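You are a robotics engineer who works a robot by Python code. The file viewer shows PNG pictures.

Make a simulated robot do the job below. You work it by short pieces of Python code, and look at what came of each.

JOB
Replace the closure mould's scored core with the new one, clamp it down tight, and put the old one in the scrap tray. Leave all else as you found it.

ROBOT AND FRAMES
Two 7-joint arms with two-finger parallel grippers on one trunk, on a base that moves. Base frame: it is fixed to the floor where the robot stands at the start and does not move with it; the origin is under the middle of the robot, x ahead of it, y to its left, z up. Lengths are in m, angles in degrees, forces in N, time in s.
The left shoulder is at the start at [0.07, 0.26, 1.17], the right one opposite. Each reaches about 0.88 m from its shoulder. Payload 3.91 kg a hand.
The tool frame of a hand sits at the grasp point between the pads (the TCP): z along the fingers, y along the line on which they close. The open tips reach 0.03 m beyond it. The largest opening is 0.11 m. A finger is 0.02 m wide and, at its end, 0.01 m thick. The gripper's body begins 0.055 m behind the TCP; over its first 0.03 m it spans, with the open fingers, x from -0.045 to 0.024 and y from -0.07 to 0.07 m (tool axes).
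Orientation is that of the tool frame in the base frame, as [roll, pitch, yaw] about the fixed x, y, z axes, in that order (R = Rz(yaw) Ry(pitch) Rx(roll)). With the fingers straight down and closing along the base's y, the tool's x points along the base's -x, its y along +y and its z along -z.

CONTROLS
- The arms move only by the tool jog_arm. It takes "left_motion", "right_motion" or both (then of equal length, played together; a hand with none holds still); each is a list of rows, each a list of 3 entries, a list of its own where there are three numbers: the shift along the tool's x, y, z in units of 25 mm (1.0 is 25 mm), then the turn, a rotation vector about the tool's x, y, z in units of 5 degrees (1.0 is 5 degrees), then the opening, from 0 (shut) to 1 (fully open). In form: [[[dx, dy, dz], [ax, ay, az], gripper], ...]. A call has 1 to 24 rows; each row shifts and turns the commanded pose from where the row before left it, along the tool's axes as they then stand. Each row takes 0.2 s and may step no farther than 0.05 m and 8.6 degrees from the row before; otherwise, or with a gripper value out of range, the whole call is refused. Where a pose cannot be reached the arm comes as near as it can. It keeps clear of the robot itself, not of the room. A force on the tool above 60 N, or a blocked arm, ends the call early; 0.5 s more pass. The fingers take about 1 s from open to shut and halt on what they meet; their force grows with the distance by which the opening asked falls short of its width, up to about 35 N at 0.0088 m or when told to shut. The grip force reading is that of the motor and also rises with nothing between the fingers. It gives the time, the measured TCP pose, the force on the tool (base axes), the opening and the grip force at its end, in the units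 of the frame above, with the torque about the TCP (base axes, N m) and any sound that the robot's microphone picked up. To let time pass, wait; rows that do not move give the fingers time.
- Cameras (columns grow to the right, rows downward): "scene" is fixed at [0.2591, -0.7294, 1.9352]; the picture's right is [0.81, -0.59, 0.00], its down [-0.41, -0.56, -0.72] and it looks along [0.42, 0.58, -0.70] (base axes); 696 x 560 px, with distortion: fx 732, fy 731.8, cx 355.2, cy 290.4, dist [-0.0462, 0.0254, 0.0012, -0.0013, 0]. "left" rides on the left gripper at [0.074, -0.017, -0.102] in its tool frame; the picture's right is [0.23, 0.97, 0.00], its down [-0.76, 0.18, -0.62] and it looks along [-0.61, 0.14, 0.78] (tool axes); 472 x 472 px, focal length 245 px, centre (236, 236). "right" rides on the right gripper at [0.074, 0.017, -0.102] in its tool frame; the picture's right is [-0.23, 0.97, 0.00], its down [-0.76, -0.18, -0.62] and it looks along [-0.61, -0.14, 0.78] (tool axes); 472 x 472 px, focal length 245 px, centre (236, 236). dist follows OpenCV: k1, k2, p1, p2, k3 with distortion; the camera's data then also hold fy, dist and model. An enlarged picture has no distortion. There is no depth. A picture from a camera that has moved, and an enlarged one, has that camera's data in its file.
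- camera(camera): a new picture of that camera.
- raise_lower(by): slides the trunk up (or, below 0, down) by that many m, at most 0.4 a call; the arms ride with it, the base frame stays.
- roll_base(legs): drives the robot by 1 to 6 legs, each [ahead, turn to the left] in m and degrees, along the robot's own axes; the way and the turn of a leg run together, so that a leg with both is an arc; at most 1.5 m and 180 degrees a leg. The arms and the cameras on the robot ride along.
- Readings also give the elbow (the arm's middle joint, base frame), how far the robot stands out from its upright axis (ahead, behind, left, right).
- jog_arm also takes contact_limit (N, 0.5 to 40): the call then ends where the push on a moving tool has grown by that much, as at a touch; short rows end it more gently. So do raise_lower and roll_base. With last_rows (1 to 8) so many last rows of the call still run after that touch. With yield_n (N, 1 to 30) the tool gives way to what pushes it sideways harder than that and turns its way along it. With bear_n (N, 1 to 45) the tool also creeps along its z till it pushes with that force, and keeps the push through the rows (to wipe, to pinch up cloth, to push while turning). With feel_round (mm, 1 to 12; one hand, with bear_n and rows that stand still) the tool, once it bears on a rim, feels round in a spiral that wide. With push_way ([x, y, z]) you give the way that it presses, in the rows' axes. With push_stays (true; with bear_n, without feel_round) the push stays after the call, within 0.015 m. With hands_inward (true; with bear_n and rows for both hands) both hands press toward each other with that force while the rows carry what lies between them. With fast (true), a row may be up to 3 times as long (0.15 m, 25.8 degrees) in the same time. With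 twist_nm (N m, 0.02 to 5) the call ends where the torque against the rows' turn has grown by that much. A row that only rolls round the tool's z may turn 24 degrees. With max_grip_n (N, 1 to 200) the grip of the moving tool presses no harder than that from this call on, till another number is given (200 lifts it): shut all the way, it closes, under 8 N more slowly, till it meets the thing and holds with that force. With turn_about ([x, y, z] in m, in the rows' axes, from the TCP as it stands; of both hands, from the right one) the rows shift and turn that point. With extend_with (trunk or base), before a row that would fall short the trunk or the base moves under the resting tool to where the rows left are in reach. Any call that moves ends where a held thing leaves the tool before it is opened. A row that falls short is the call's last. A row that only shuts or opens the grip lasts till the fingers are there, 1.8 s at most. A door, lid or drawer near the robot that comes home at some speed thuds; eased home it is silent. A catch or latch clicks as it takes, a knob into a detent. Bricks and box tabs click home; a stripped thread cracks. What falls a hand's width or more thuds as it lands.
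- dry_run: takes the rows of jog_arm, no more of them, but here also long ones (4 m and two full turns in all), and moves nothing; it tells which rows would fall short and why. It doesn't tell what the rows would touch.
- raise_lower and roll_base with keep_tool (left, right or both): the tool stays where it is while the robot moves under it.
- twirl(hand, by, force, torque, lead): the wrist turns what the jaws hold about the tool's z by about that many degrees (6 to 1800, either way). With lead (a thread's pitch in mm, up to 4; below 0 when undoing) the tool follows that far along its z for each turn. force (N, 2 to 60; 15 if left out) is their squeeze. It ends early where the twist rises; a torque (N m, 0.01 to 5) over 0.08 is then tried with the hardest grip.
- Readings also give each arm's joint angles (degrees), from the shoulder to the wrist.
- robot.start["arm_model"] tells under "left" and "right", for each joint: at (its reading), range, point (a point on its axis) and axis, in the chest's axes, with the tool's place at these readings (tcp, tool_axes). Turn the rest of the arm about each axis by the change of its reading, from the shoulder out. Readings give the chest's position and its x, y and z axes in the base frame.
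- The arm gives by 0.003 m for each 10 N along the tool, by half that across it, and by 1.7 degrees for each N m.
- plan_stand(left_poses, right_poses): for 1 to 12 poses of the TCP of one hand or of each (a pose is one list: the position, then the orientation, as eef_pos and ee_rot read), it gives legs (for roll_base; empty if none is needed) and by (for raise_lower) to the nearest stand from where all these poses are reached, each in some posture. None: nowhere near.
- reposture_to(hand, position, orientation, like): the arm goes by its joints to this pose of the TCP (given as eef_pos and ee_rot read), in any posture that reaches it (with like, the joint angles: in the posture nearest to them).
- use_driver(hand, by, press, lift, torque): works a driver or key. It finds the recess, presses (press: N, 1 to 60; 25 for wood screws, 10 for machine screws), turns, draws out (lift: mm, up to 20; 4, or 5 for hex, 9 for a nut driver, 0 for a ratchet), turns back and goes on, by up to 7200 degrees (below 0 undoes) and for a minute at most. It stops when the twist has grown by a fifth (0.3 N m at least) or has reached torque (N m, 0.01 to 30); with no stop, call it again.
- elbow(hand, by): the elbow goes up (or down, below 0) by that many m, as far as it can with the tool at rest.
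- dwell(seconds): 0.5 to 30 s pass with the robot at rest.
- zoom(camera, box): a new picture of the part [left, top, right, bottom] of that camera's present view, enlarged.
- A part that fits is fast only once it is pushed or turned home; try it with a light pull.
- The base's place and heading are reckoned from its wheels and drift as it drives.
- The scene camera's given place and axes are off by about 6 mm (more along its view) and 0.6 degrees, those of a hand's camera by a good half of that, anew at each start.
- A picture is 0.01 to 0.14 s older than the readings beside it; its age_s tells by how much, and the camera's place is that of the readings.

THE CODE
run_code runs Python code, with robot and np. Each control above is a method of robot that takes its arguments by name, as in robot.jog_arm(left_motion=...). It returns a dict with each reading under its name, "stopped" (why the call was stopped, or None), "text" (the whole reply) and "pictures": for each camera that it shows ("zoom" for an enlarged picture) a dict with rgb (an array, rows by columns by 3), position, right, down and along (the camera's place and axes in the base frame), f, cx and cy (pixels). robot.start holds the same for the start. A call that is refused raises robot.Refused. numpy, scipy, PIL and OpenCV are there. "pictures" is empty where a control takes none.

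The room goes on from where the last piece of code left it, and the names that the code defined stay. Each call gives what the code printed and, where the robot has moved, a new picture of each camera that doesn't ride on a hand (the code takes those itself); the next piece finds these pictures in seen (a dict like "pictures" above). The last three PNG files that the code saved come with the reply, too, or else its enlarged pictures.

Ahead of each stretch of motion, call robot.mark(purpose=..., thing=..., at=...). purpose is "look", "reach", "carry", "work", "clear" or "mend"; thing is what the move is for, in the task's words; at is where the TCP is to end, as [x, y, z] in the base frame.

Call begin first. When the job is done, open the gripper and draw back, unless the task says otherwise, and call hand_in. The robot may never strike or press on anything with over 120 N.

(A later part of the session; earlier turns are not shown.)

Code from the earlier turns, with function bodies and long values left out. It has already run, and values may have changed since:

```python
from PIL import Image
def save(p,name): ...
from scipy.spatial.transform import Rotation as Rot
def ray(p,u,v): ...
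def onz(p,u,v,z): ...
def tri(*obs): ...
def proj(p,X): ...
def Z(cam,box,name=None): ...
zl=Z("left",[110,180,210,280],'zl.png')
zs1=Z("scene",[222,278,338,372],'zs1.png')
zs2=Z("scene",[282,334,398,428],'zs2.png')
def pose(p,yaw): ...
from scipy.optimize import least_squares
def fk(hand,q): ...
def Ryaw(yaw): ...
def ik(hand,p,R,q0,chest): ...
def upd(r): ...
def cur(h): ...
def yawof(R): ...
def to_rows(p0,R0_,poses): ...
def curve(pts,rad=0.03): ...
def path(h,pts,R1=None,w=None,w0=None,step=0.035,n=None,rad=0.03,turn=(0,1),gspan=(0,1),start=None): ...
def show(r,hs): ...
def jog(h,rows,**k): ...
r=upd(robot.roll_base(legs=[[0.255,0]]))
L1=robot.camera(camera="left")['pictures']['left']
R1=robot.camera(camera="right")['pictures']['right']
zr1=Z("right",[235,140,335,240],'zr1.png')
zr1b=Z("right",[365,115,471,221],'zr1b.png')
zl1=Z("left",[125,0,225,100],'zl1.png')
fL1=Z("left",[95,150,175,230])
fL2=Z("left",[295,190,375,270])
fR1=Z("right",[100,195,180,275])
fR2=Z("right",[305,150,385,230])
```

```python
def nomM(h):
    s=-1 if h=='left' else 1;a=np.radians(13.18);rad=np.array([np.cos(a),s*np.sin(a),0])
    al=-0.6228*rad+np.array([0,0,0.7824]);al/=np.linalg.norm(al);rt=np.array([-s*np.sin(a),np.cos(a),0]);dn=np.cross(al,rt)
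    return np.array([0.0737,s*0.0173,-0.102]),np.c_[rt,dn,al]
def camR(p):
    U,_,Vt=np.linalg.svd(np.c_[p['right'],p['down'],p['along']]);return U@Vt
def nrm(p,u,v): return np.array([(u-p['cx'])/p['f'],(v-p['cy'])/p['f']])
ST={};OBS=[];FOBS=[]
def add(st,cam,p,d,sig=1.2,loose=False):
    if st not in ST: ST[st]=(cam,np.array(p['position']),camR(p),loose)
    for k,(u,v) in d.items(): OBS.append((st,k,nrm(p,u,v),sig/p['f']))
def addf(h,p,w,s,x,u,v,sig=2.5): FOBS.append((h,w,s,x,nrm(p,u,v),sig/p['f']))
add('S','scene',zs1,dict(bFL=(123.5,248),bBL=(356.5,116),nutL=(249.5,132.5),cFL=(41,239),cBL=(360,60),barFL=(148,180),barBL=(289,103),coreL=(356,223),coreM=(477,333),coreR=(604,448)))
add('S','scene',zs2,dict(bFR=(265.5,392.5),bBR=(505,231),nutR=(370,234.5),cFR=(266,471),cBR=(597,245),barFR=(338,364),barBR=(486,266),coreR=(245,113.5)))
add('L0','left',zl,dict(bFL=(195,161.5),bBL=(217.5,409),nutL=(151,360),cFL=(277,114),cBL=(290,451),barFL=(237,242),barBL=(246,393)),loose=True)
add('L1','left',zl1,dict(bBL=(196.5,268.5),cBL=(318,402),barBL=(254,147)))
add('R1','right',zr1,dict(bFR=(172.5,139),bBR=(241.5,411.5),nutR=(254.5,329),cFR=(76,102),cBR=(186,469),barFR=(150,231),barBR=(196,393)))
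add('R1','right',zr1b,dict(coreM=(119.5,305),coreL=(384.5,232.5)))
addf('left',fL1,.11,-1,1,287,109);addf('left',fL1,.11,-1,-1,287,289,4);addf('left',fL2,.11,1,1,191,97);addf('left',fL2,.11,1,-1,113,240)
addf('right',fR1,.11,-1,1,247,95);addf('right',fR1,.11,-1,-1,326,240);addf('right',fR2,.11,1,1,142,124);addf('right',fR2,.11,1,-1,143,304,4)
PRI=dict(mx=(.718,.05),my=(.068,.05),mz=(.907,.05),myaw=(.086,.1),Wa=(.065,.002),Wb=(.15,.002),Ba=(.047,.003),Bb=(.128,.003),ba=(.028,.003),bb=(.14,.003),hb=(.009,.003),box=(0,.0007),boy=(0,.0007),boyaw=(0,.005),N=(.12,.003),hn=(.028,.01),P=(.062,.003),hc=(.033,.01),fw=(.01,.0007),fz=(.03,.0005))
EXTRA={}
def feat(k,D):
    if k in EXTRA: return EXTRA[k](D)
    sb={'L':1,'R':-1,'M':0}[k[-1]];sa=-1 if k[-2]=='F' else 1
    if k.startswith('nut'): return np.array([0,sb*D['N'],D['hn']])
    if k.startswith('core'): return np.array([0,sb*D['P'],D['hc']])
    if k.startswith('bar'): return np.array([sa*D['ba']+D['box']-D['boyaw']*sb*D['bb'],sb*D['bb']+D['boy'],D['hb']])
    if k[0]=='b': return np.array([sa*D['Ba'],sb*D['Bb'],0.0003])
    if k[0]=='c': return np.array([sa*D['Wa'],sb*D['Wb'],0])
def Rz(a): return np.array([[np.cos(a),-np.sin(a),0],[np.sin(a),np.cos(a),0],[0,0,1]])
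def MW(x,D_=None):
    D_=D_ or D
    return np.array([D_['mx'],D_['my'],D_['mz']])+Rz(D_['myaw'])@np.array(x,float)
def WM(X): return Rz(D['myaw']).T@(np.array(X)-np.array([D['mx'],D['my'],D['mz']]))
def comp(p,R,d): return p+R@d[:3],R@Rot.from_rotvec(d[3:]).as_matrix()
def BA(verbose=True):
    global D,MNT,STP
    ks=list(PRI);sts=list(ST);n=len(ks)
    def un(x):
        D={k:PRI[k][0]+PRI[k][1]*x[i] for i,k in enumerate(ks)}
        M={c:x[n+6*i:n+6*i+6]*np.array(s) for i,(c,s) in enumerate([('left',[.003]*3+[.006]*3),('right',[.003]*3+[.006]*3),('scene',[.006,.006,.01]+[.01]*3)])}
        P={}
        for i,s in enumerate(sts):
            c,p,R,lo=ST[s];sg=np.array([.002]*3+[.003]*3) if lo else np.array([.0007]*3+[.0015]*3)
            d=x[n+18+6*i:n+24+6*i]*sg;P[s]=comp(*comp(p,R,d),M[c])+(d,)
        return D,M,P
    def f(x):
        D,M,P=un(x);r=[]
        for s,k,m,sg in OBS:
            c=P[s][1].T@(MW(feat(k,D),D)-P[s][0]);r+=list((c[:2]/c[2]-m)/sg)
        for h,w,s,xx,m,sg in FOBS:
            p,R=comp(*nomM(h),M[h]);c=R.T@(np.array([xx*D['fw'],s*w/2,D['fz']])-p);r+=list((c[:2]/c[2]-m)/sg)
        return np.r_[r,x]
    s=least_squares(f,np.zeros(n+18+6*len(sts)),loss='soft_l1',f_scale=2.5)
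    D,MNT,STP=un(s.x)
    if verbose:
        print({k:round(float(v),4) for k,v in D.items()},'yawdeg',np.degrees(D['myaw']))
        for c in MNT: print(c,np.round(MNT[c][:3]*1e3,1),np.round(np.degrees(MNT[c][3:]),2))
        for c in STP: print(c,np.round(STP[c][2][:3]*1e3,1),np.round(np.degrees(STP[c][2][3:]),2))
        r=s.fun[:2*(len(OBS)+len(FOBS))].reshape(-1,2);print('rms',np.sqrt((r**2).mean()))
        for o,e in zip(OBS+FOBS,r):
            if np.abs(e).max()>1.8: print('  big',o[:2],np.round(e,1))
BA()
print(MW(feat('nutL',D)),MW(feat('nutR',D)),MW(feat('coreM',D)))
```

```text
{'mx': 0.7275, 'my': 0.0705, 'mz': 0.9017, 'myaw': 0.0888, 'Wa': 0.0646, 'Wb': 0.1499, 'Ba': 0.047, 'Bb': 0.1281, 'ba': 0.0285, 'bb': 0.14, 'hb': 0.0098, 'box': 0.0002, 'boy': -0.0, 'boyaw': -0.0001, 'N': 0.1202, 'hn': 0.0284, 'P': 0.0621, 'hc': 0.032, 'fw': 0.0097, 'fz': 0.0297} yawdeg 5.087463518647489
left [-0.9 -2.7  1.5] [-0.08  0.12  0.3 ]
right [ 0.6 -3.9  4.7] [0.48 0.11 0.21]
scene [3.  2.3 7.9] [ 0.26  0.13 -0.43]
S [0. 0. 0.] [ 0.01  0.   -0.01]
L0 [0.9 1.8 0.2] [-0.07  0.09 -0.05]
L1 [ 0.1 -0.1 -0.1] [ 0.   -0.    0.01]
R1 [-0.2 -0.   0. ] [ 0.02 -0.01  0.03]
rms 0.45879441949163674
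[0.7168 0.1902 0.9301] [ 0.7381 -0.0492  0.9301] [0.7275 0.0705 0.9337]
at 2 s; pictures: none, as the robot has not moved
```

```python
nL=MW(feat('nutL',D));nR=MW(feat('nutR',D))
robot.mark(purpose="reach",thing="left thumb nut of the clamp bar",at=[float(nL[0]),float(nL[1]),0.948])
rows=path('left',[[nL[0]+.005,nL[1]+.005,1.01],[nL[0],nL[1],0.98]],Ryaw(-120),w=0.05,w0=0.11);print(len(rows))
print(robot.dry_run(left_motion=rows)['text'])
r=jog('left',rows)
print(r['pictures'].keys())
L2=robot.camera(camera="left")['pictures']['left']; save(L2,'L2.png')
```

```text
20
every row is in reach
t 6.6 stopped: None
left pos [0.7146, 0.1891, 0.982] rot [-179.8, 0.2, 60.0] F [-0.1, -0.3, 0.2] M [-0.04, -0.02, 0.01] w 0.0519 gf 0.0 q [122.5, 24.8, -122.3, 120.6, -60.4, 16.8, 61.9]
  | left joints allow a turn about the tool's z of: [230.0, -110.0]
  | chest position: [0.2587, -0.0006, 1.168]
dict_keys([])
at 7 s; pictures: scene, L2.png
```

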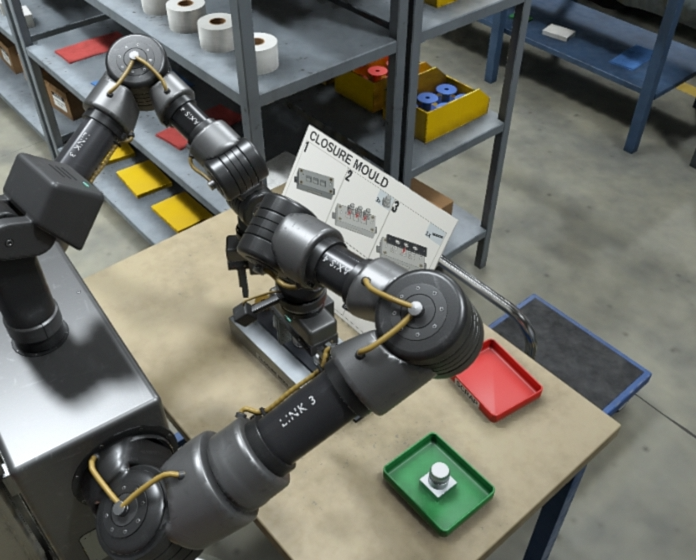

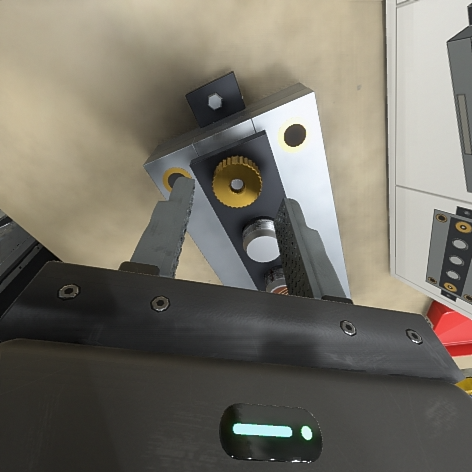

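```python
a2=Z("left",[135,140,235,240]);b2=Z("left",[225,80,325,180]);c2=Z("left",[200,150,320,270])
def tile(name,*ps): Image.fromarray(np.hstack([p['rgb'] for p in ps])).save(name)
tile('a.png',a2);tile('b.png',b2);tile('c.png',c2)
print(a2['position'],b2['position'],L2['position'])
```

```text
[0.7374 0.2621 1.0826] [0.7374 0.2621 1.0826] [0.7374 0.2621 1.0826]
at 7 s; pictures: a.png, b.png, c.png
```

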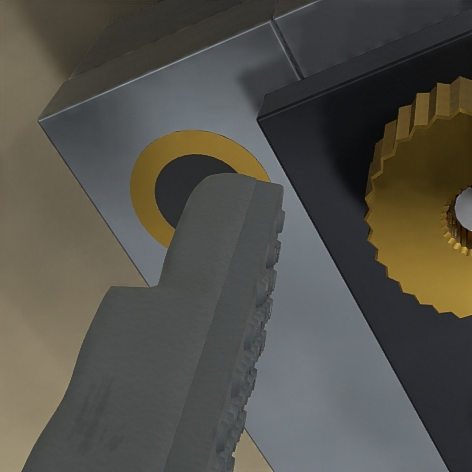

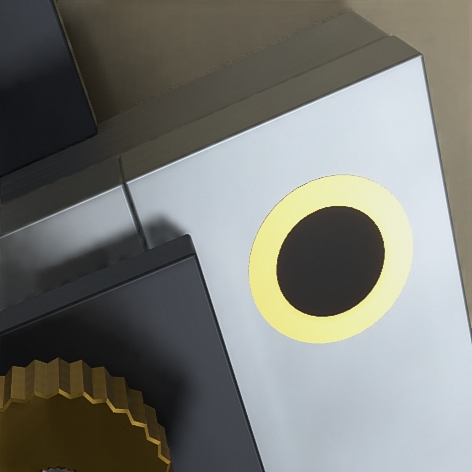

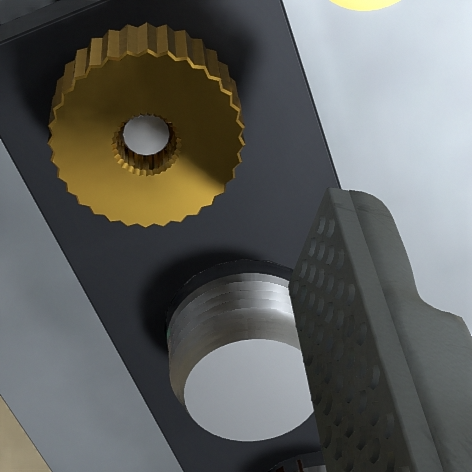

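```python
add('L2','left',a2,dict(cFL=(39,121),barFL=(258,119)),sig=1.5)
add('L2','left',b2,dict(cBL=(421,55),barBL=(195,254),bBL=(330.5,262)),sig=1.5)
add('L2','left',c2,dict(nutL=(147,143.5),coreL=(251,391.5)),sig=1.5)
addf('left',a2,.0519,-1,1,283,185);addf('left',c2,.0519,1,1,332,186);addf('left',c2,.0519,1,-1,288,285)
BA()
def toolpose(st):
    h,p,R,_=ST[st];p,R=comp(p,R,STP[st][2]);mp,mR=nomM(h);Rt=R@mR.T;return p-Rt@mp,Rt
def fixed(p,st=None,h=None):
    q=dict(p)
    P,R=(STP[st][:2] if st else comp(np.array(p['position']),camR(p),MNT[h]))
    q['position']=P;q['right'],q['down'],q['along']=R.T;return q
def toolcam(p,h):
    q=dict(p);P,R=comp(*nomM(h),MNT[h]);q['position']=P;q['right'],q['down'],q['along']=R.T;return q
tp,tR=toolpose('L2');print(tp,Rot.from_matrix(tR).as_euler('xyz',degrees=True))
nL=MW(feat('nutL',D));print(nL,'in tool',tR.T@(nL-tp))
f=fixed(c2,'L2');print('nut dia',np.linalg.norm(onz(f,48,140,nL[2])-onz(f,246,140,nL[2])),'hole',np.linalg.norm(onz(f,112,144,nL[2])-onz(f,182,144,nL[2])))
for dz in (0,.002,.004,.006): print(dz,proj(f,nL-[0,0,dz]))
print('stud dia',np.linalg.norm(onz(f,123,134,nL[2]-.004)-onz(f,170,134,nL[2]-.004)))
e=onz(f,148,52,nL[2])
for dz in (0.008,.01,.012,.014): print(dz,proj(f,e-[0,0,dz]))
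```

```text
{'mx': 0.7268, 'my': 0.0702, 'mz': 0.902, 'myaw': 0.0889, 'Wa': 0.0645, 'Wb': 0.1496, 'Ba': 0.0469, 'Bb': 0.1278, 'ba': 0.0285, 'bb': 0.1397, 'hb': 0.0099, 'box': 0.0001, 'boy': -0.0001, 'boyaw': 0.0, 'N': 0.12, 'hn': 0.0283, 'P': 0.0621, 'hc': 0.0319, 'fw': 0.0097, 'fz': 0.0297} yawdeg 5.091588657182193
left [-0.8 -2.4  1.6] [0.03 0.08 0.31]
right [ 0.6 -3.8  4.8] [0.53 0.11 0.19]
scene [ 2.4  2.7 10.2] [ 0.26  0.13 -0.44]
S [0. 0. 0.] [ 0.01  0.   -0.01]
L0 [ 0.6  1.6 -0.1] [-0.09  0.08 -0.06]
L1 [-0.2 -0.5 -0.4] [ 0.04 -0.02 -0.  ]
R1 [-0.2 -0.2 -0. ] [ 0.03 -0.01  0.02]
L2 [ 0.5 -0.5 -0.4] [0.02 0.03 0.  ]
rms 0.5890075929503745
  big ('R1', 'barFR') [-0.2 -2. ]
  big ('left', 0.0519) [2.3 0.2]
  big ('left', 0.0519) [-2.7 -0.1]
[0.7159 0.1899 0.9808] [-179.8761    0.1593   60.0169]
[0.7161 0.1897 0.9304] in tool [0.0001 0.0004 0.0504]
nut dia 0.03379974948867426 hole 0.011983565896550882
0 [146.4084 144.3854]
0.002 [146.3434 138.9865]
0.004 [146.2797 133.6881]
0.006 [146.217  128.4873]
stud dia 0.008202763567388862
0.008 [147.6692  33.2535]
0.01 [147.5905  28.7924]
0.012 [147.5133  24.4163]
0.014 [147.4375  20.1228]
at 7 s; pictures: none, as the robot has not moved
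```

```python
def rel(d,w,w0=None,n=None,step=0.012,dyaw=0):
    # straight move in the tool's own axes; dyaw is a turn about tool z
    return path(None,[np.array(d,float)],Rot.from_euler('z',dyaw,degrees=True).as_matrix(),w=w,w0=w0,n=n,step=step,start=(np.zeros(3),np.eye(3)))
r=jog('left',rel([0.0001,0.0004,0.0334],0.044,0.05,n=5),contact_limit=10)
if r['stopped'] is None:
    robot.mark(purpose="work",thing="left thumb nut: unscrew it",at=[float(nL[0]),float(nL[1]),0.96])
    g0=Z("left",[180,170,310,300],'a.png')
    r=upd(robot.twirl(hand="left",by=-1800,lead=-1.5,force=20,torque=2.0));show(r,['left'])
    g1=Z("left",[180,170,310,300],'b.png')
```

```text
t 8.6 stopped: None
left pos [0.7149, 0.1882, 0.9467] rot [-179.7, 0.2, 60.0] F [-0.5, -0.4, 0.0] M [0.0, 0.0, 0.01] w 0.0431 gf 0.0 q [118.0, 24.2, -123.5, 120.1, -59.5, 12.1, 61.7]
  | left joints allow a turn about the tool's z of: [230.0, -110.0]
  | chest position: [0.2586, -0.0006, 1.168]
t 67.0 stopped: None
left pos [0.7165, 0.1889, 0.9539] rot [179.9, -0.6, 150.1] F [0.8, -0.3, -0.4] M [0.03, -0.01, -0.02] w 0.051 gf 0.1 q [103.4, 29.2, -98.5, 118.5, -83.1, 9.8, 149.1]
  | chest position: [0.2589, -0.0007, 1.169]
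  | fingers rolled: -1350.0
  | strokes: 9
at 67 s; pictures: scene, a.png, b.png
```

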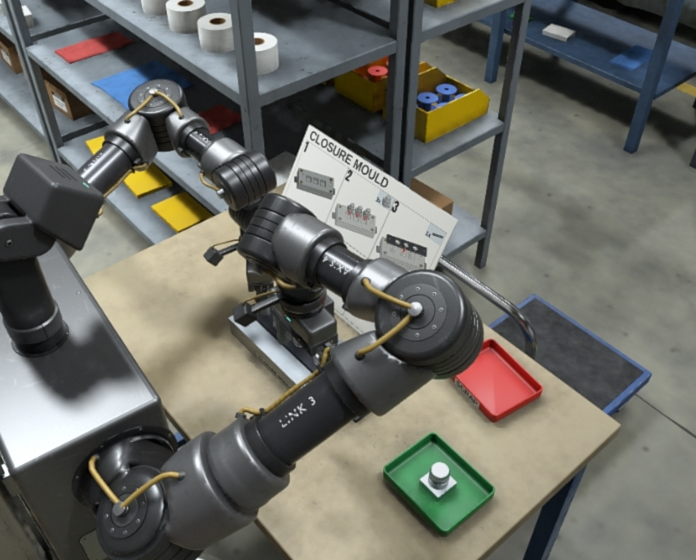

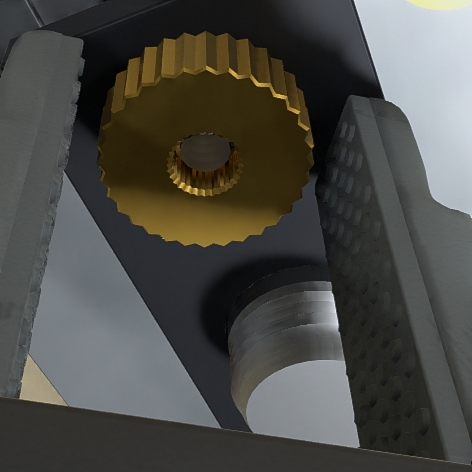

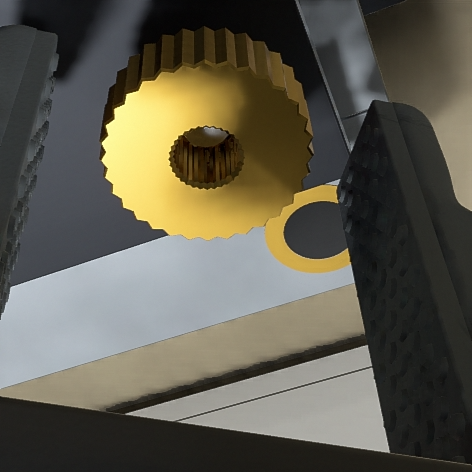

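```python
print(r['text'])
def circ3(p,h,c,l,rr,dia):
    f=toolcam(p,h)
    from scipy.optimize import brentq
    z=brentq(lambda z:np.linalg.norm(onz(f,*l,z)-onz(f,*rr,z))-dia,-0.05,0.3)
    return onz(f,*c,z)
for p,c,l,rr,st in ((g0,(206,164.5),(97,160),(315,160),(205,171.5)),(g1,(207.5,158.5),(101,153),(315,153),(207,146.5))):
    X=circ3(p,'left',c,l,rr,0.0338);f=toolcam(p,'left');print(X,p['position'])
    for dz in np.arange(0.002,0.013,0.001): print('  ',round(dz,3),round(np.linalg.norm(onz(f,*st,X[2]+dz)[:2]-X[:2]),4),end='')
    print()
L3=robot.camera(camera="left")['pictures']['left']; save(L3,'L3.png')
```

```text
time_s: 67.0
left_eef_pos: [0.7165, 0.1889, 0.9539]
left_ee_rot: [179.9, -0.6, 150.1]
left_ft_force: [0.8, -0.3, -0.4]
left_mean force: [-0.82, -0.07, -2.9]
left_moment: [0.03, -0.01, -0.02]
left_grip_width: 0.051
left_finger_force: 0.1
left_joint angles: [103.4, 29.2, -98.5, 118.5, -83.1, 9.8, 149.1]
left_elbow: [0.6655, 0.4179, 1.2464]
right_eef_pos: [0.634, -0.0952, 1.0994]
right_ee_rot: [180.0, 0.1, -180.0]
right_ft_force: [-0.7, 0.5, -1.0]
right_mean force: [0.24, -0.01, 0.28]
right_moment: [0.0, 0.03, 0.03]
right_grip_width: 0.1099
right_finger_force: 0.0
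right_joint angles: [120.5, 16.7, -83.9, 125.7, -83.7, 32.2, -157.5]
right_elbow: [0.6481, -0.3427, 1.3614]
trunk travel left (down, up): [-0.679, 0.261]
robot x, y, heading: [0.2594, -0.0023, -0.1]
stands out: [0.507, 0.284, 0.484, 0.407]
chest position: [0.2589, -0.0007, 1.169]
chest axes: [[1.0, -0.001, -0.0001], [0.001, 1.0, 0.0], [0.0001, 0.0, 1.0]]
fingers rolled: -1350.0
strokes: 9
[-0.0003 -0.0001  0.0162] [0.7394 0.2623 1.0471]
   0.002 0.0027   0.003 0.0033   0.004 0.004   0.005 0.0047   0.006 0.0054   0.007 0.0061   0.008 0.0067   0.009 0.0074   0.01 0.0081   0.011 0.0088   0.012 0.0094
[-0.001   0.0004  0.0191] [0.6463 0.2105 1.0562]
   0.002 0.001   0.003 0.0003   0.004 0.0003   0.005 0.0009   0.006 0.0016   0.007 0.0022   0.008 0.0029   0.009 0.0035   0.01 0.0041   0.011 0.0048   0.012 0.0054
at 67 s; pictures: L3.png
```

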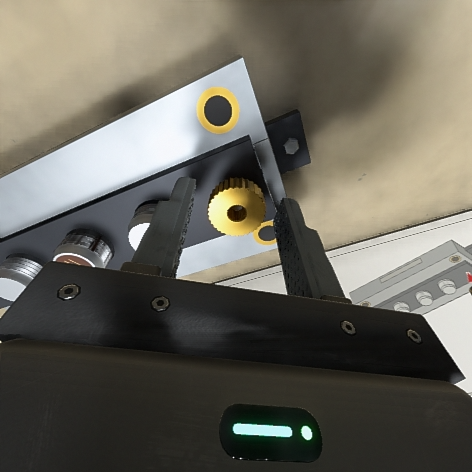

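```python
a3=Z("left",[180,50,290,160])
r=upd(robot.twirl(hand="left",by=-1800,lead=-1.25,force=20,torque=2.0));show(r,['left'])
g2=Z("left",[180,170,310,300],'b.png')
L4=robot.camera(camera="left")['pictures']['left']; save(L4,'L4.png');print(L4['position'])
```

```text
t 124.7 stopped: it has come off its thread and is still held
left pos [0.7148, 0.1892, 0.9614] rot [179.4, -0.9, 150.0] F [0.0, -0.6, -1.4] M [0.02, -0.02, 0.03] w 0.0333 gf 20.7 q [108.0, 28.2, -103.6, 118.9, -79.0, 11.9, 149.9]
  | chest position: [0.2577, -0.0, 1.1687]
  | fingers rolled: -900.0
  | strokes: 8
  | stopped: it has come off its thread and is still held
[0.6445 0.2084 1.0641]
at 125 s; pictures: scene, b.png, L4.png
```

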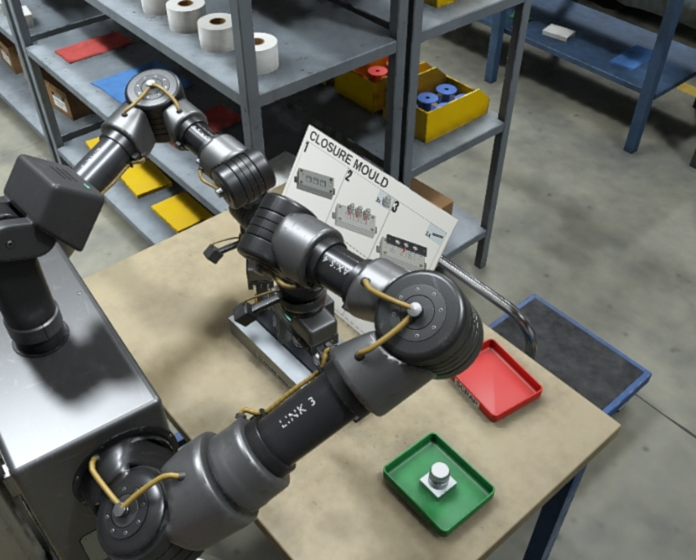

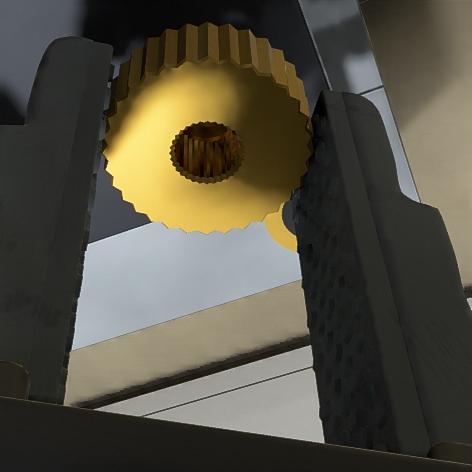

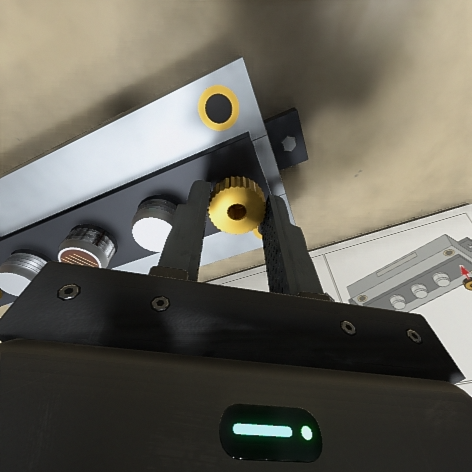

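```python
a4=Z("left",[180,50,290,160],'a.png');b4=Z("left",[55,175,175,295],'b.png')
print('nut in hand',circ3(g2,'left',(207.5,152.5),(102,147),(313,147),0.0338))
for p,st,(u,v),k in ((zs2,'S',(270,560),'cFR'),(zs2,'S',(587,339),'cBR'),(zs1,'S',(57,333),'cFL'),(zl,'L0',(308,37),'cFL'),(zr1,'R1',(69,46),'cFR')):
    f=fixed(p,st);c=MW(feat(k,D));hs=np.arange(.03,.06,.0002);e=[np.linalg.norm(proj(f,c-[0,0,h])-[u,v]) for h in hs];print(hs[np.argmin(e)],min(e))
```

```text
nut in hand [-0.0014  0.0005  0.0214]
0.04339999999999992 1.3543738204044837
0.045599999999999904 4.446507386031054
0.045599999999999904 0.5329245483813162
0.041999999999999926 0.38611829119792473
0.04319999999999992 1.3041763510154176
at 125 s; pictures: a.png, b.png
```

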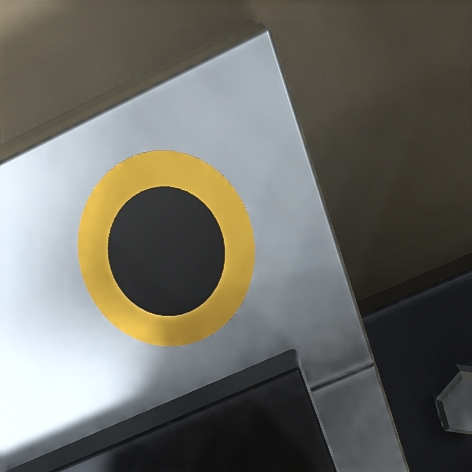

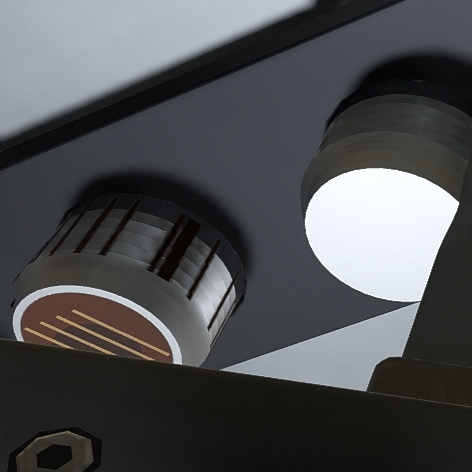

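```python
add('L4','left',a4,dict(cFL=(267,30),bFL=(166.5,253),barFL=(299,368)),sig=1.5)
add('L4','left',b4,dict(coreL=(389,237.5)),sig=2)
parkL=np.array([0.705,0.30,0.897])
robot.mark(purpose="carry",thing="left thumb nut, to the table beside the mould",at=parkL.tolist())
p,R=cur('left')
rl=path('left',[p+[0,0,0.035],[parkL[0],parkL[1],0.995],parkL+[0,0,0.007]],Ryaw(-85),w=0.0,n=24,rad=[0.02,0.05],turn=(0.12,0.9))
rr=path('right',[[nR[0]-.01,nR[1]-.005,1.03],[nR[0]-.0005,nR[1],0.98]],Ryaw(-150),w=0.05,w0=0.11,n=24)
print(max(np.linalg.norm(x[1]) for x in rr)*5)
t=robot.dry_run(left_motion=rl,right_motion=rr)['text'];print(t)
if 'every row' in t:
    r=upd(robot.jog_arm(left_motion=rl,right_motion=rr));show(r,['left','right'])
    if r['stopped'] is None:
        r=jog('left',[[[0,0,0.06],[0,0,0],0.0]]*8,contact_limit=3)
    L5=robot.camera(camera="left")['pictures']['left']
    R2=robot.camera(camera="right")['pictures']['right']; tile('LR.png',L5,R2)
    g3=Z("left",[180,170,310,300],'b.png')
```

```text
8.333333982860474
every row is in reach
t 129.8 stopped: None
left pos [0.7069, 0.3008, 0.9022] rot [179.7, -0.2, 95.0] F [-0.4, 0.7, -0.4] M [-0.02, -0.02, 0.01] w 0.033 gf 34.6 q [111.1, 42.4, -122.5, 121.8, -67.0, 3.8, 80.9]
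right pos [0.7364, -0.0481, 0.9795] rot [-180.0, 0.3, 29.8] F [0.6, -0.7, 0.1] M [0.01, 0.0, 0.01] w 0.0519 gf 0.0 q [113.4, 6.3, -108.5, 103.0, -69.5, 19.4, -23.5]
  | left joints allow a turn about the tool's z of: [250.0, -90.0]
  | right joints allow a turn about the tool's z of: [200.0, -160.0]
  | chest position: [0.2578, 0.0001, 1.1688]
t 131.7 stopped: stopped in row 7 (left hand): the force on the tool changed by as much as was asked; the commanded pose now lies on the row's line, as far along as the tool got
left pos [0.7079, 0.3007, 0.8945] rot [179.7, -0.1, 95.0] F [0.3, -0.3, 0.8] M [-0.05, 0.02, 0.0] w 0.033 gf 34.5 q [110.1, 42.4, -122.6, 121.4, -66.7, 2.9, 80.5]
  | left joints allow a turn about the tool's z of: [250.0, -90.0]
  | chest position: [0.2575, 0.0001, 1.1688]
  | stopped in row 7 (left hand): the force on the tool changed by as much as was asked; the commanded pose now lies on the row's line, as far along as the tool got
at 132 s; pictures: scene, LR.png, b.png
```

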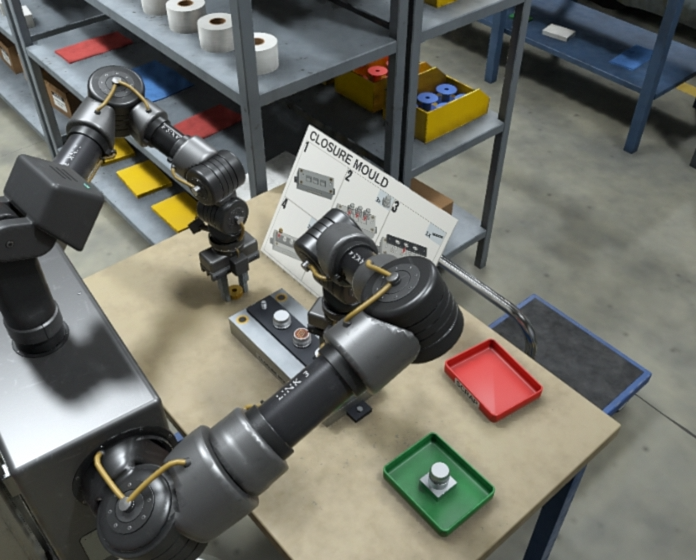

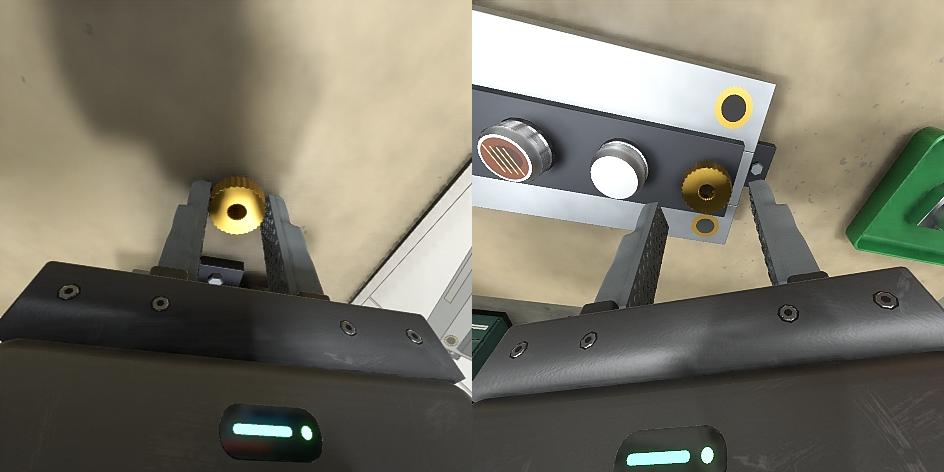

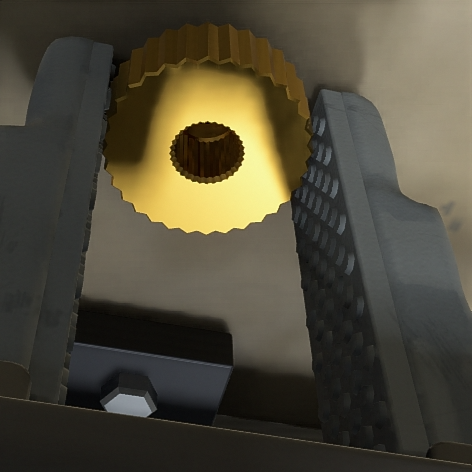

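```python
def tcp_from(p,h):
    mp,mR=nomM(h);Rt=camR(p)@mR.T;return np.array(p['position'])-Rt@mp,Rt
PARK_L=(tcp_from(g3,'left')[0]+cur('left')[0])/2;print(PARK_L,tcp_from(g3,'left')[0])
a5=Z("right",[210,70,320,180]);b5=Z("right",[190,150,300,260]);c5=Z("right",[100,125,210,235]);d5=Z("right",[0,100,110,210])
tile('a.png',a5,d5);tile('b.png',b5);tile('c.png',c5)
```

```text
[0.7078 0.3006 0.895 ] [0.7077 0.3005 0.8956]
at 132 s; pictures: a.png, b.png, c.png
```

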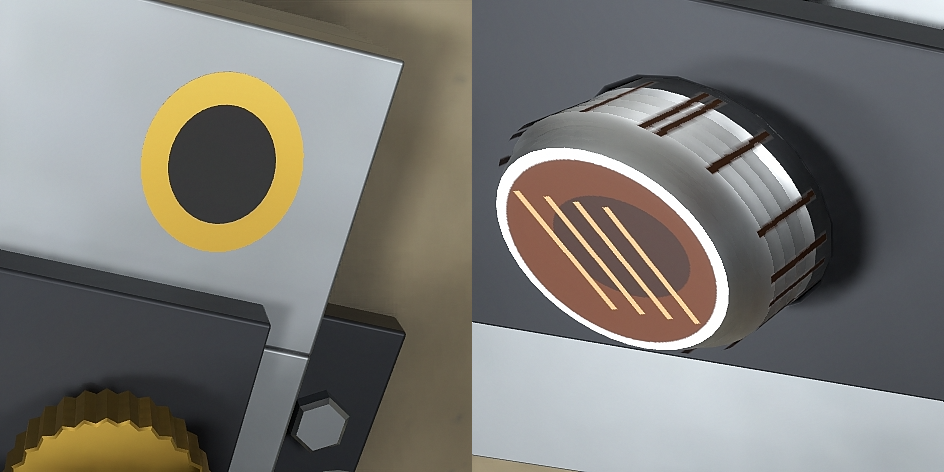

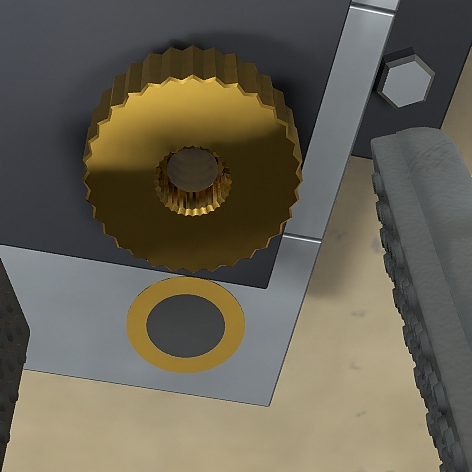

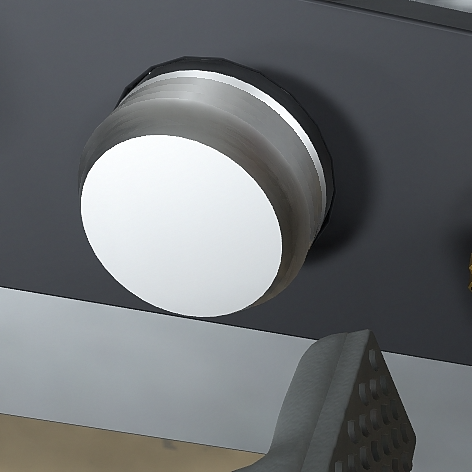

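```python
add('R2','right',a5,dict(cBR=(404,63),bBR=(222,165.5),barBR=(270,324)),sig=1.5)
add('R2','right',b5,dict(bFR=(185.5,326.5),cFR=(270,406),barFR=(268,288),nutR=(193,180.8)),sig=1.5)
add('R2','right',c5,dict(coreR=(182.3,229.5)),sig=1.5)
add('R2','right',d5,dict(coreM=(143,252.5)),sig=1.5)
addf('right',c5,.0519,-1,1,371,329);addf('right',c5,.0519,-1,-1,417,438);addf('right',b5,.0519,1,1,371,139)
BA()
tp,tR=toolpose('R2');print(tp,Rot.from_matrix(tR).as_euler('xyz',degrees=True))
nR=MW(feat('nutR',D));print(nR,'in tool',tR.T@(nR-tp))
tp4,tR4=toolpose('L4');nL=MW(feat('nutL',D));print(nL,tp4,'left nut bottom at come-off',tp4+tR4@np.array([-.0008,.0004,.0205]))
```

```text
{'mx': 0.7266, 'my': 0.0698, 'mz': 0.9022, 'myaw': 0.0878, 'Wa': 0.0644, 'Wb': 0.1496, 'Ba': 0.0468, 'Bb': 0.1279, 'ba': 0.0285, 'bb': 0.1397, 'hb': 0.0099, 'box': 0.0001, 'boy': 0.0, 'boyaw': 0.0003, 'N': 0.12, 'hn': 0.0283, 'P': 0.062, 'hc': 0.0318, 'fw': 0.0096, 'fz': 0.0297} yawdeg 5.032559539293097
left [-0.6 -2.3  1.7] [0.08 0.03 0.32]
right [ 0.9 -3.6  4.9] [0.62 0.04 0.17]
scene [ 2.8  3.4 10.6] [ 0.28  0.12 -0.38]
S [0. 0. 0.] [ 0.01  0.   -0.01]
L0 [ 0.3  1.7 -0. ] [-0.1   0.06 -0.05]
L1 [-0.6 -0.5 -0.5] [ 0.04 -0.04 -0.01]
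R1 [-0.4 -0.1 -0.2] [ 0.02 -0.02  0.03]
L2 [ 0.5 -0.1 -0.2] [-0.    0.03  0.01]
L4 [ 0.3 -0.6  0.1] [0.03 0.01 0.01]
R2 [-0.4 -0.4 -0.4] [ 0.03 -0.02 -0.01]
rms 0.5938630552475295
  big ('R1', 'barFR') [-0.1 -2.2]
  big ('left', 0.0519) [2.2 0.3]
  big ('left', 0.0519) [-2.7 -0.1]
[ 0.7377 -0.049   0.9789] [-179.9845    0.3006   29.7731]
[ 0.7371 -0.0497  0.9305] in tool [-0.0006  0.0003  0.0484]
[0.716  0.1893 0.9305] [0.716  0.1887 0.9608] left nut bottom at come-off [0.7167 0.189  0.9403]
at 132 s; pictures: none, as the robot has not moved
```

```python
robot.mark(purpose="reach",thing="right thumb nut of the clamp bar",at=[float(nR[0]),float(nR[1]),0.946])
p,R=cur('left')
rl=[[[0,0,0],[0,0,0],0.046/0.11]]*3+path('left',[p+[0,0,0.095],[0.712,0.255,0.99]],Ryaw(-85),w=0.074,w0=0.046,n=9,rad=0.04)
rr=rel([-0.0006,0.0003,0.0325],0.044,0.05,n=12,dyaw=22)
r=upd(robot.jog_arm(left_motion=rl,right_motion=rr));show(r,['left','right'])
h0=Z("right",[165,170,295,300],'a.png')
L6=robot.camera(camera="left")['pictures']['left'];save(L6,'L6.png')
if r['stopped'] is None and np.linalg.norm(r['right_ft_force'])<3:
    robot.mark(purpose="work",thing="right thumb nut: unscrew it",at=[float(nR[0]),float(nR[1]),0.96])
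    r=upd(robot.twirl(hand="right",by=-1800,lead=-1.25,force=20,torque=2.0));show(r,['right'])
    h1=Z("right",[165,170,295,300],'b.png')
```

```text
t 134.6 stopped: None
left pos [0.7111, 0.2535, 0.9913] rot [-179.6, 0.1, 95.1] F [-0.4, 0.4, -0.2] M [0.01, 0.04, -0.02] w 0.0739 gf 0.1 q [120.4, 37.0, -115.9, 122.4, -71.4, 17.1, 87.8]
right pos [0.7364, -0.0492, 0.9465] rot [179.7, 0.4, 7.7] F [0.3, -0.3, -0.1] M [0.03, -0.01, 0.04] w 0.043 gf 0.1 q [108.4, 6.0, -108.0, 102.4, -70.9, 14.8, -2.0]
  | left joints allow a turn about the tool's z of: [260.0, -80.0]
  | right joints allow a turn about the tool's z of: [170.0, -180.0]
  | chest position: [0.2576, -0.0002, 1.1686]
t 200.6 stopped: None
right pos [0.7367, -0.05, 0.9518] rot [-179.7, -0.2, 167.8] F [-0.4, 0.0, 0.0] M [-0.01, 0.01, 0.05] w 0.0511 gf 0.0 q [112.4, 5.3, -112.1, 103.3, -65.9, 17.5, -160.7]
  | chest position: [0.2594, 0.0002, 1.164]
  | fingers rolled: -1600.0
  | strokes: 10
at 201 s; pictures: scene, a.png, L6.png, b.png
```

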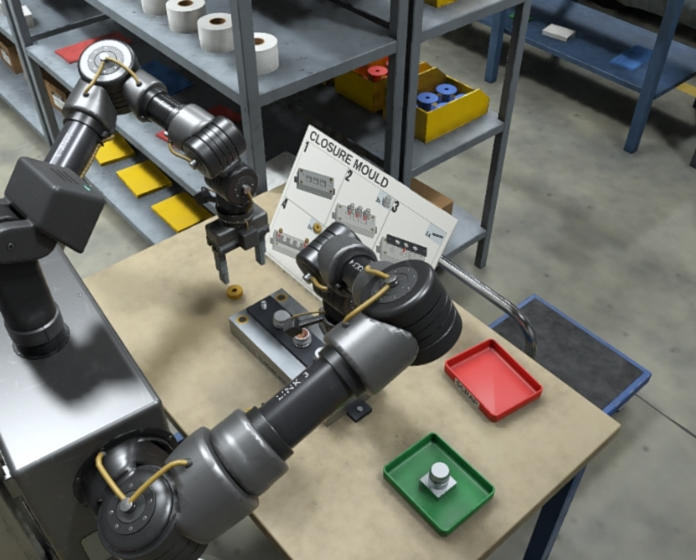

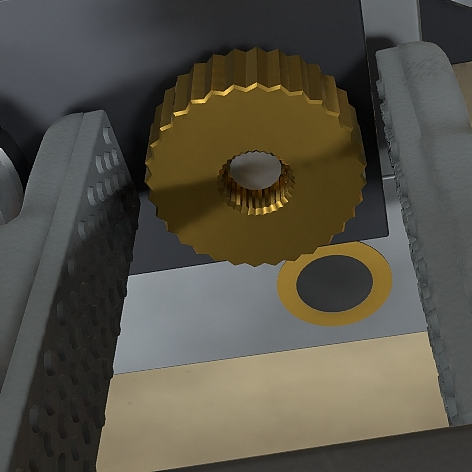

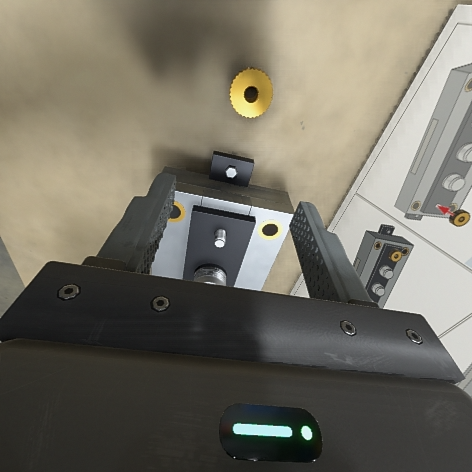

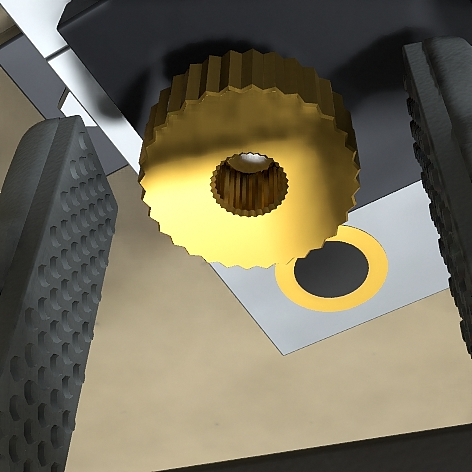

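```python
r=upd(robot.twirl(hand="right",by=-1440,lead=-1.25,force=20,torque=2.0));show(r,['right'])
h2=Z("right",[165,170,295,300],'b.png')
R3=robot.camera(camera="right")['pictures']['right'];save(R3,'R3.png');print(tcp_from(R3,'right')[0])
s6=Z("left",[180,195,260,275],'a.png')
```

```text
t 231.7 stopped: it has come off its thread and is still held
right pos [0.7383, -0.0498, 0.9594] rot [-179.6, -0.3, 157.7] F [0.7, 0.0, -0.6] M [-0.01, -0.03, 0.04] w 0.0331 gf 19.8 q [111.5, 6.1, -108.9, 102.8, -69.5, 17.7, -151.6]
  | chest position: [0.2583, 0.0008, 1.1641]
  | fingers rolled: -530.0
  | strokes: 4
  | stopped: it has come off its thread and is still held
[ 0.7372 -0.0488  0.9588]
at 232 s; pictures: scene, b.png, R3.png, a.png
```

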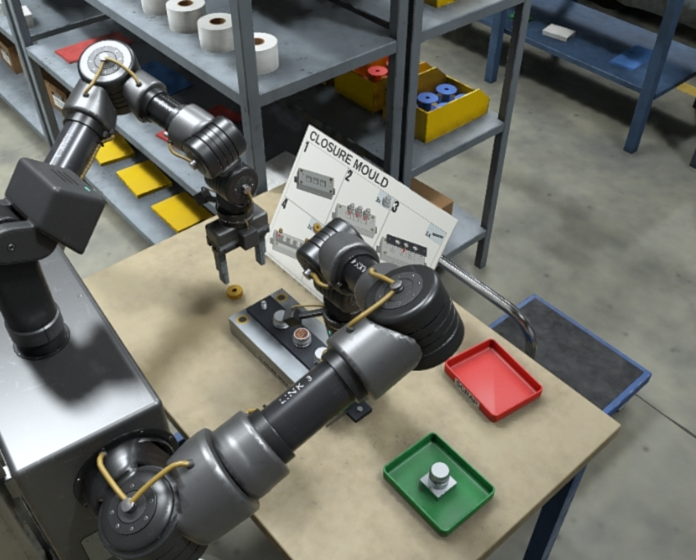

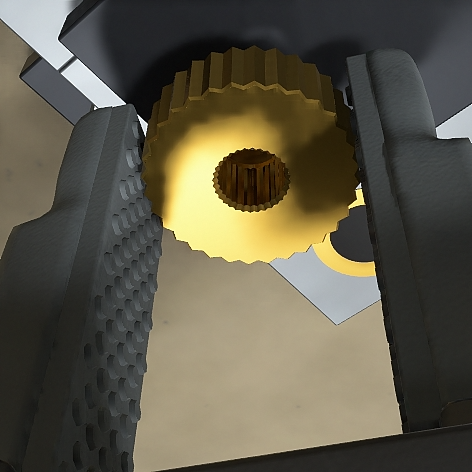

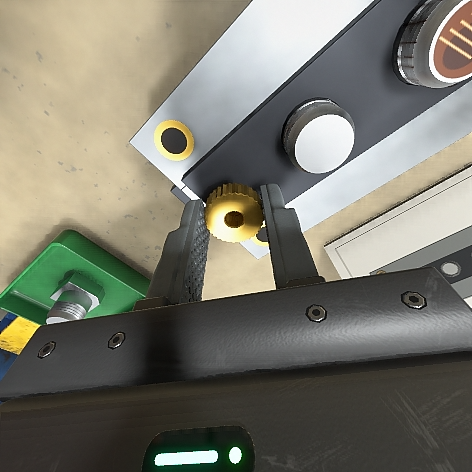

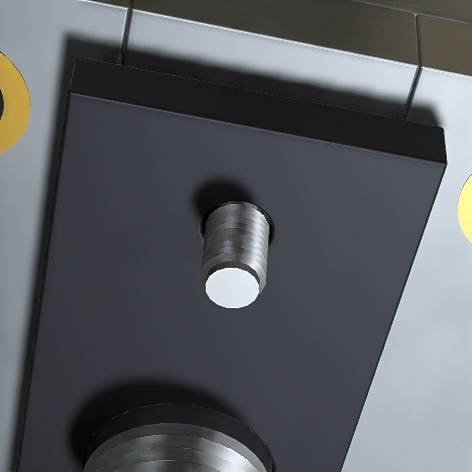

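```python
n3=Z("right",[35,255,115,335],'a.png');a7=Z("right",[120,95,220,195],'b.png');c7=Z("right",[270,85,370,185],'c.png')
print('nut in hand',circ3(h2,'right',(251,180),(141,174),(359,172),0.0338))
```

```text
nut in hand [-0.0022 -0.0005  0.0191]
at 232 s; pictures: a.png, b.png, c.png
```

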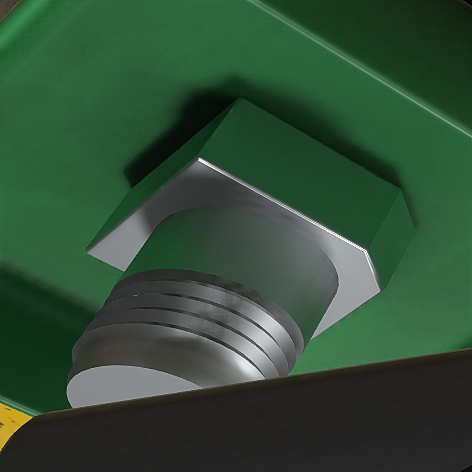

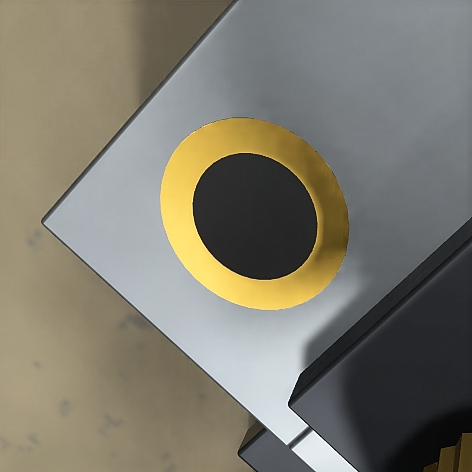

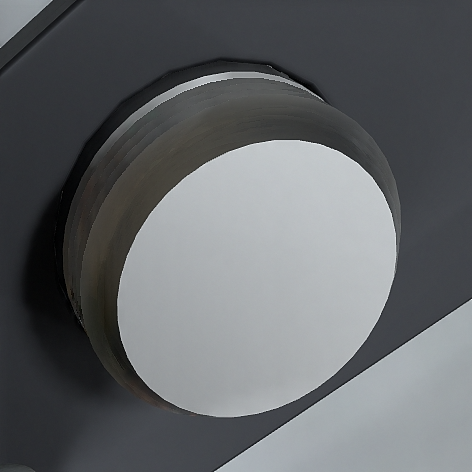

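```python
add('R3','right',a7,dict(cFR=(42,222),bFR=(255,219),barFR=(289,405)),sig=1.5)
add('R3','right',c7,dict(coreR=(258.5,285)),sig=2.5)
parkR=np.array([0.675,-0.15,0.894])
cM=MW(feat('coreM',D))
robot.mark(purpose="carry",thing="right thumb nut, to the table beside the mould",at=parkR.tolist())
p,R=cur('right')
rr=path('right',[p+[0,0,0.035],[parkR[0],parkR[1],0.99],parkR+[0,0,0.006]],Ryaw(-70),w=0.0,n=18,rad=[0.02,0.05],turn=(0.12,0.9))
rl=path('left',[[cM[0],cM[1],0.98]],Ryaw(-85),w=0.074,n=18)
t=robot.dry_run(left_motion=rl,right_motion=rr)['text'];print(t)
if 'every row' in t:
    r=upd(robot.jog_arm(left_motion=rl,right_motion=rr));show(r,['left','right'])
    if r['stopped'] is None:
        r=jog('right',[[[0,0,0.06],[0,0,0],0.0]]*8,contact_limit=3)
    L7=robot.camera(camera="left")['pictures']['left']
    R4=robot.camera(camera="right")['pictures']['right']; tile('LR.png',L7,R4)
    h3=Z("right",[165,170,295,300],'b.png')
    PARK_R=(tcp_from(h3,'right')[0]+cur('right')[0])/2;print(PARK_R)
```

```text
every row is in reach
t 235.6 stopped: None
left pos [0.7247, 0.0713, 0.9815] rot [179.7, -0.1, 95.1] F [-0.4, 0.1, 1.1] M [-0.01, 0.01, -0.02] w 0.0739 gf 0.1 q [114.9, 10.1, -108.4, 108.8, -69.1, 18.6, 103.3]
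right pos [0.6747, -0.1487, 0.8996] rot [-179.7, 0.1, 110.2] F [-0.3, 0.4, -1.7] M [0.01, -0.03, -0.01] w 0.033 gf 34.2 q [106.2, 20.4, -113.0, 125.0, -67.5, 3.1, -98.2]
  | left joints allow a turn about the tool's z of: [280.0, -70.0]
  | right joints allow a turn about the tool's z of: [270.0, -70.0]
  | chest position: [0.2583, -0.0002, 1.1647]
t 237.4 stopped: stopped in row 7 (right hand): the force on the tool changed by as much as was asked; the commanded pose now lies on the row's line, as far along as the tool got
right pos [0.6747, -0.1496, 0.8942] rot [-179.9, 0.0, 110.3] F [-1.0, -0.8, -0.2] M [0.0, 0.01, -0.01] w 0.033 gf 34.0 q [105.4, 20.3, -113.2, 124.9, -67.4, 2.3, -98.3]
  | right joints allow a turn about the tool's z of: [270.0, -70.0]
  | chest position: [0.2581, -0.0002, 1.1647]
  | stopped in row 7 (right hand): the force on the tool changed by as much as was asked; the commanded pose now lies on the row's line, as far along as the tool got
[ 0.6746 -0.1492  0.8942]
at 237 s; pictures: scene, LR.png, b.png
```

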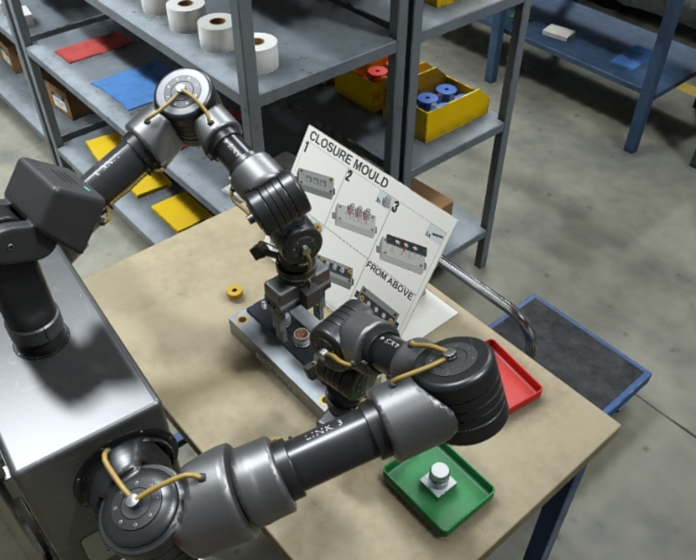

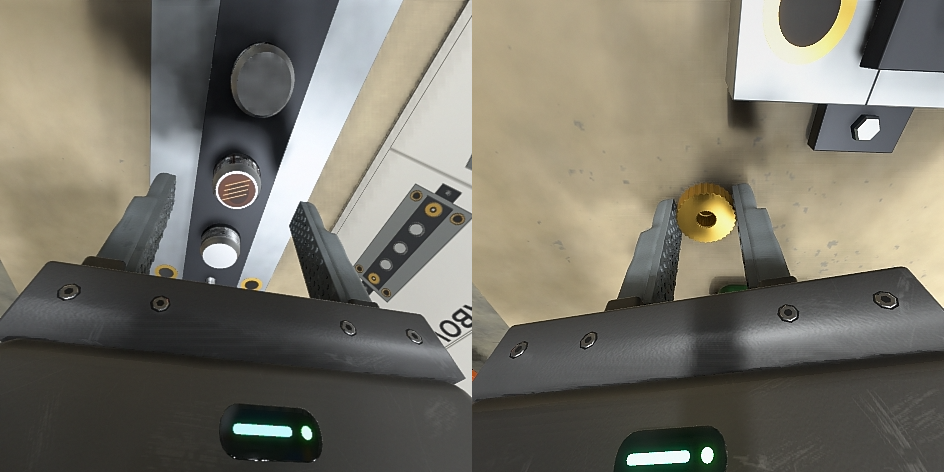

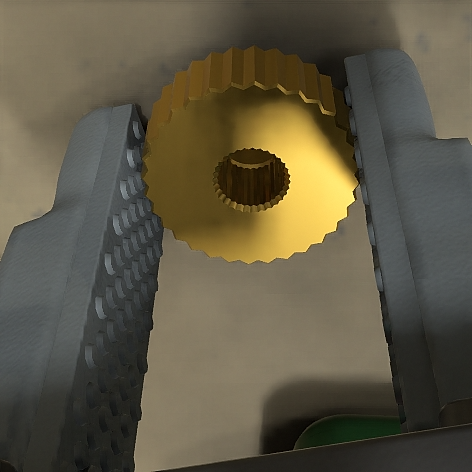

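```python
a8=Z("left",[197,142,277,222]);b8=Z("left",[222,40,302,120]);c8=Z("left",[148,185,268,305])
tile('a.png',a8);tile('b.png',b8);tile('c.png',c8)
```

```text
at 237 s; pictures: a.png, b.png, c.png
```

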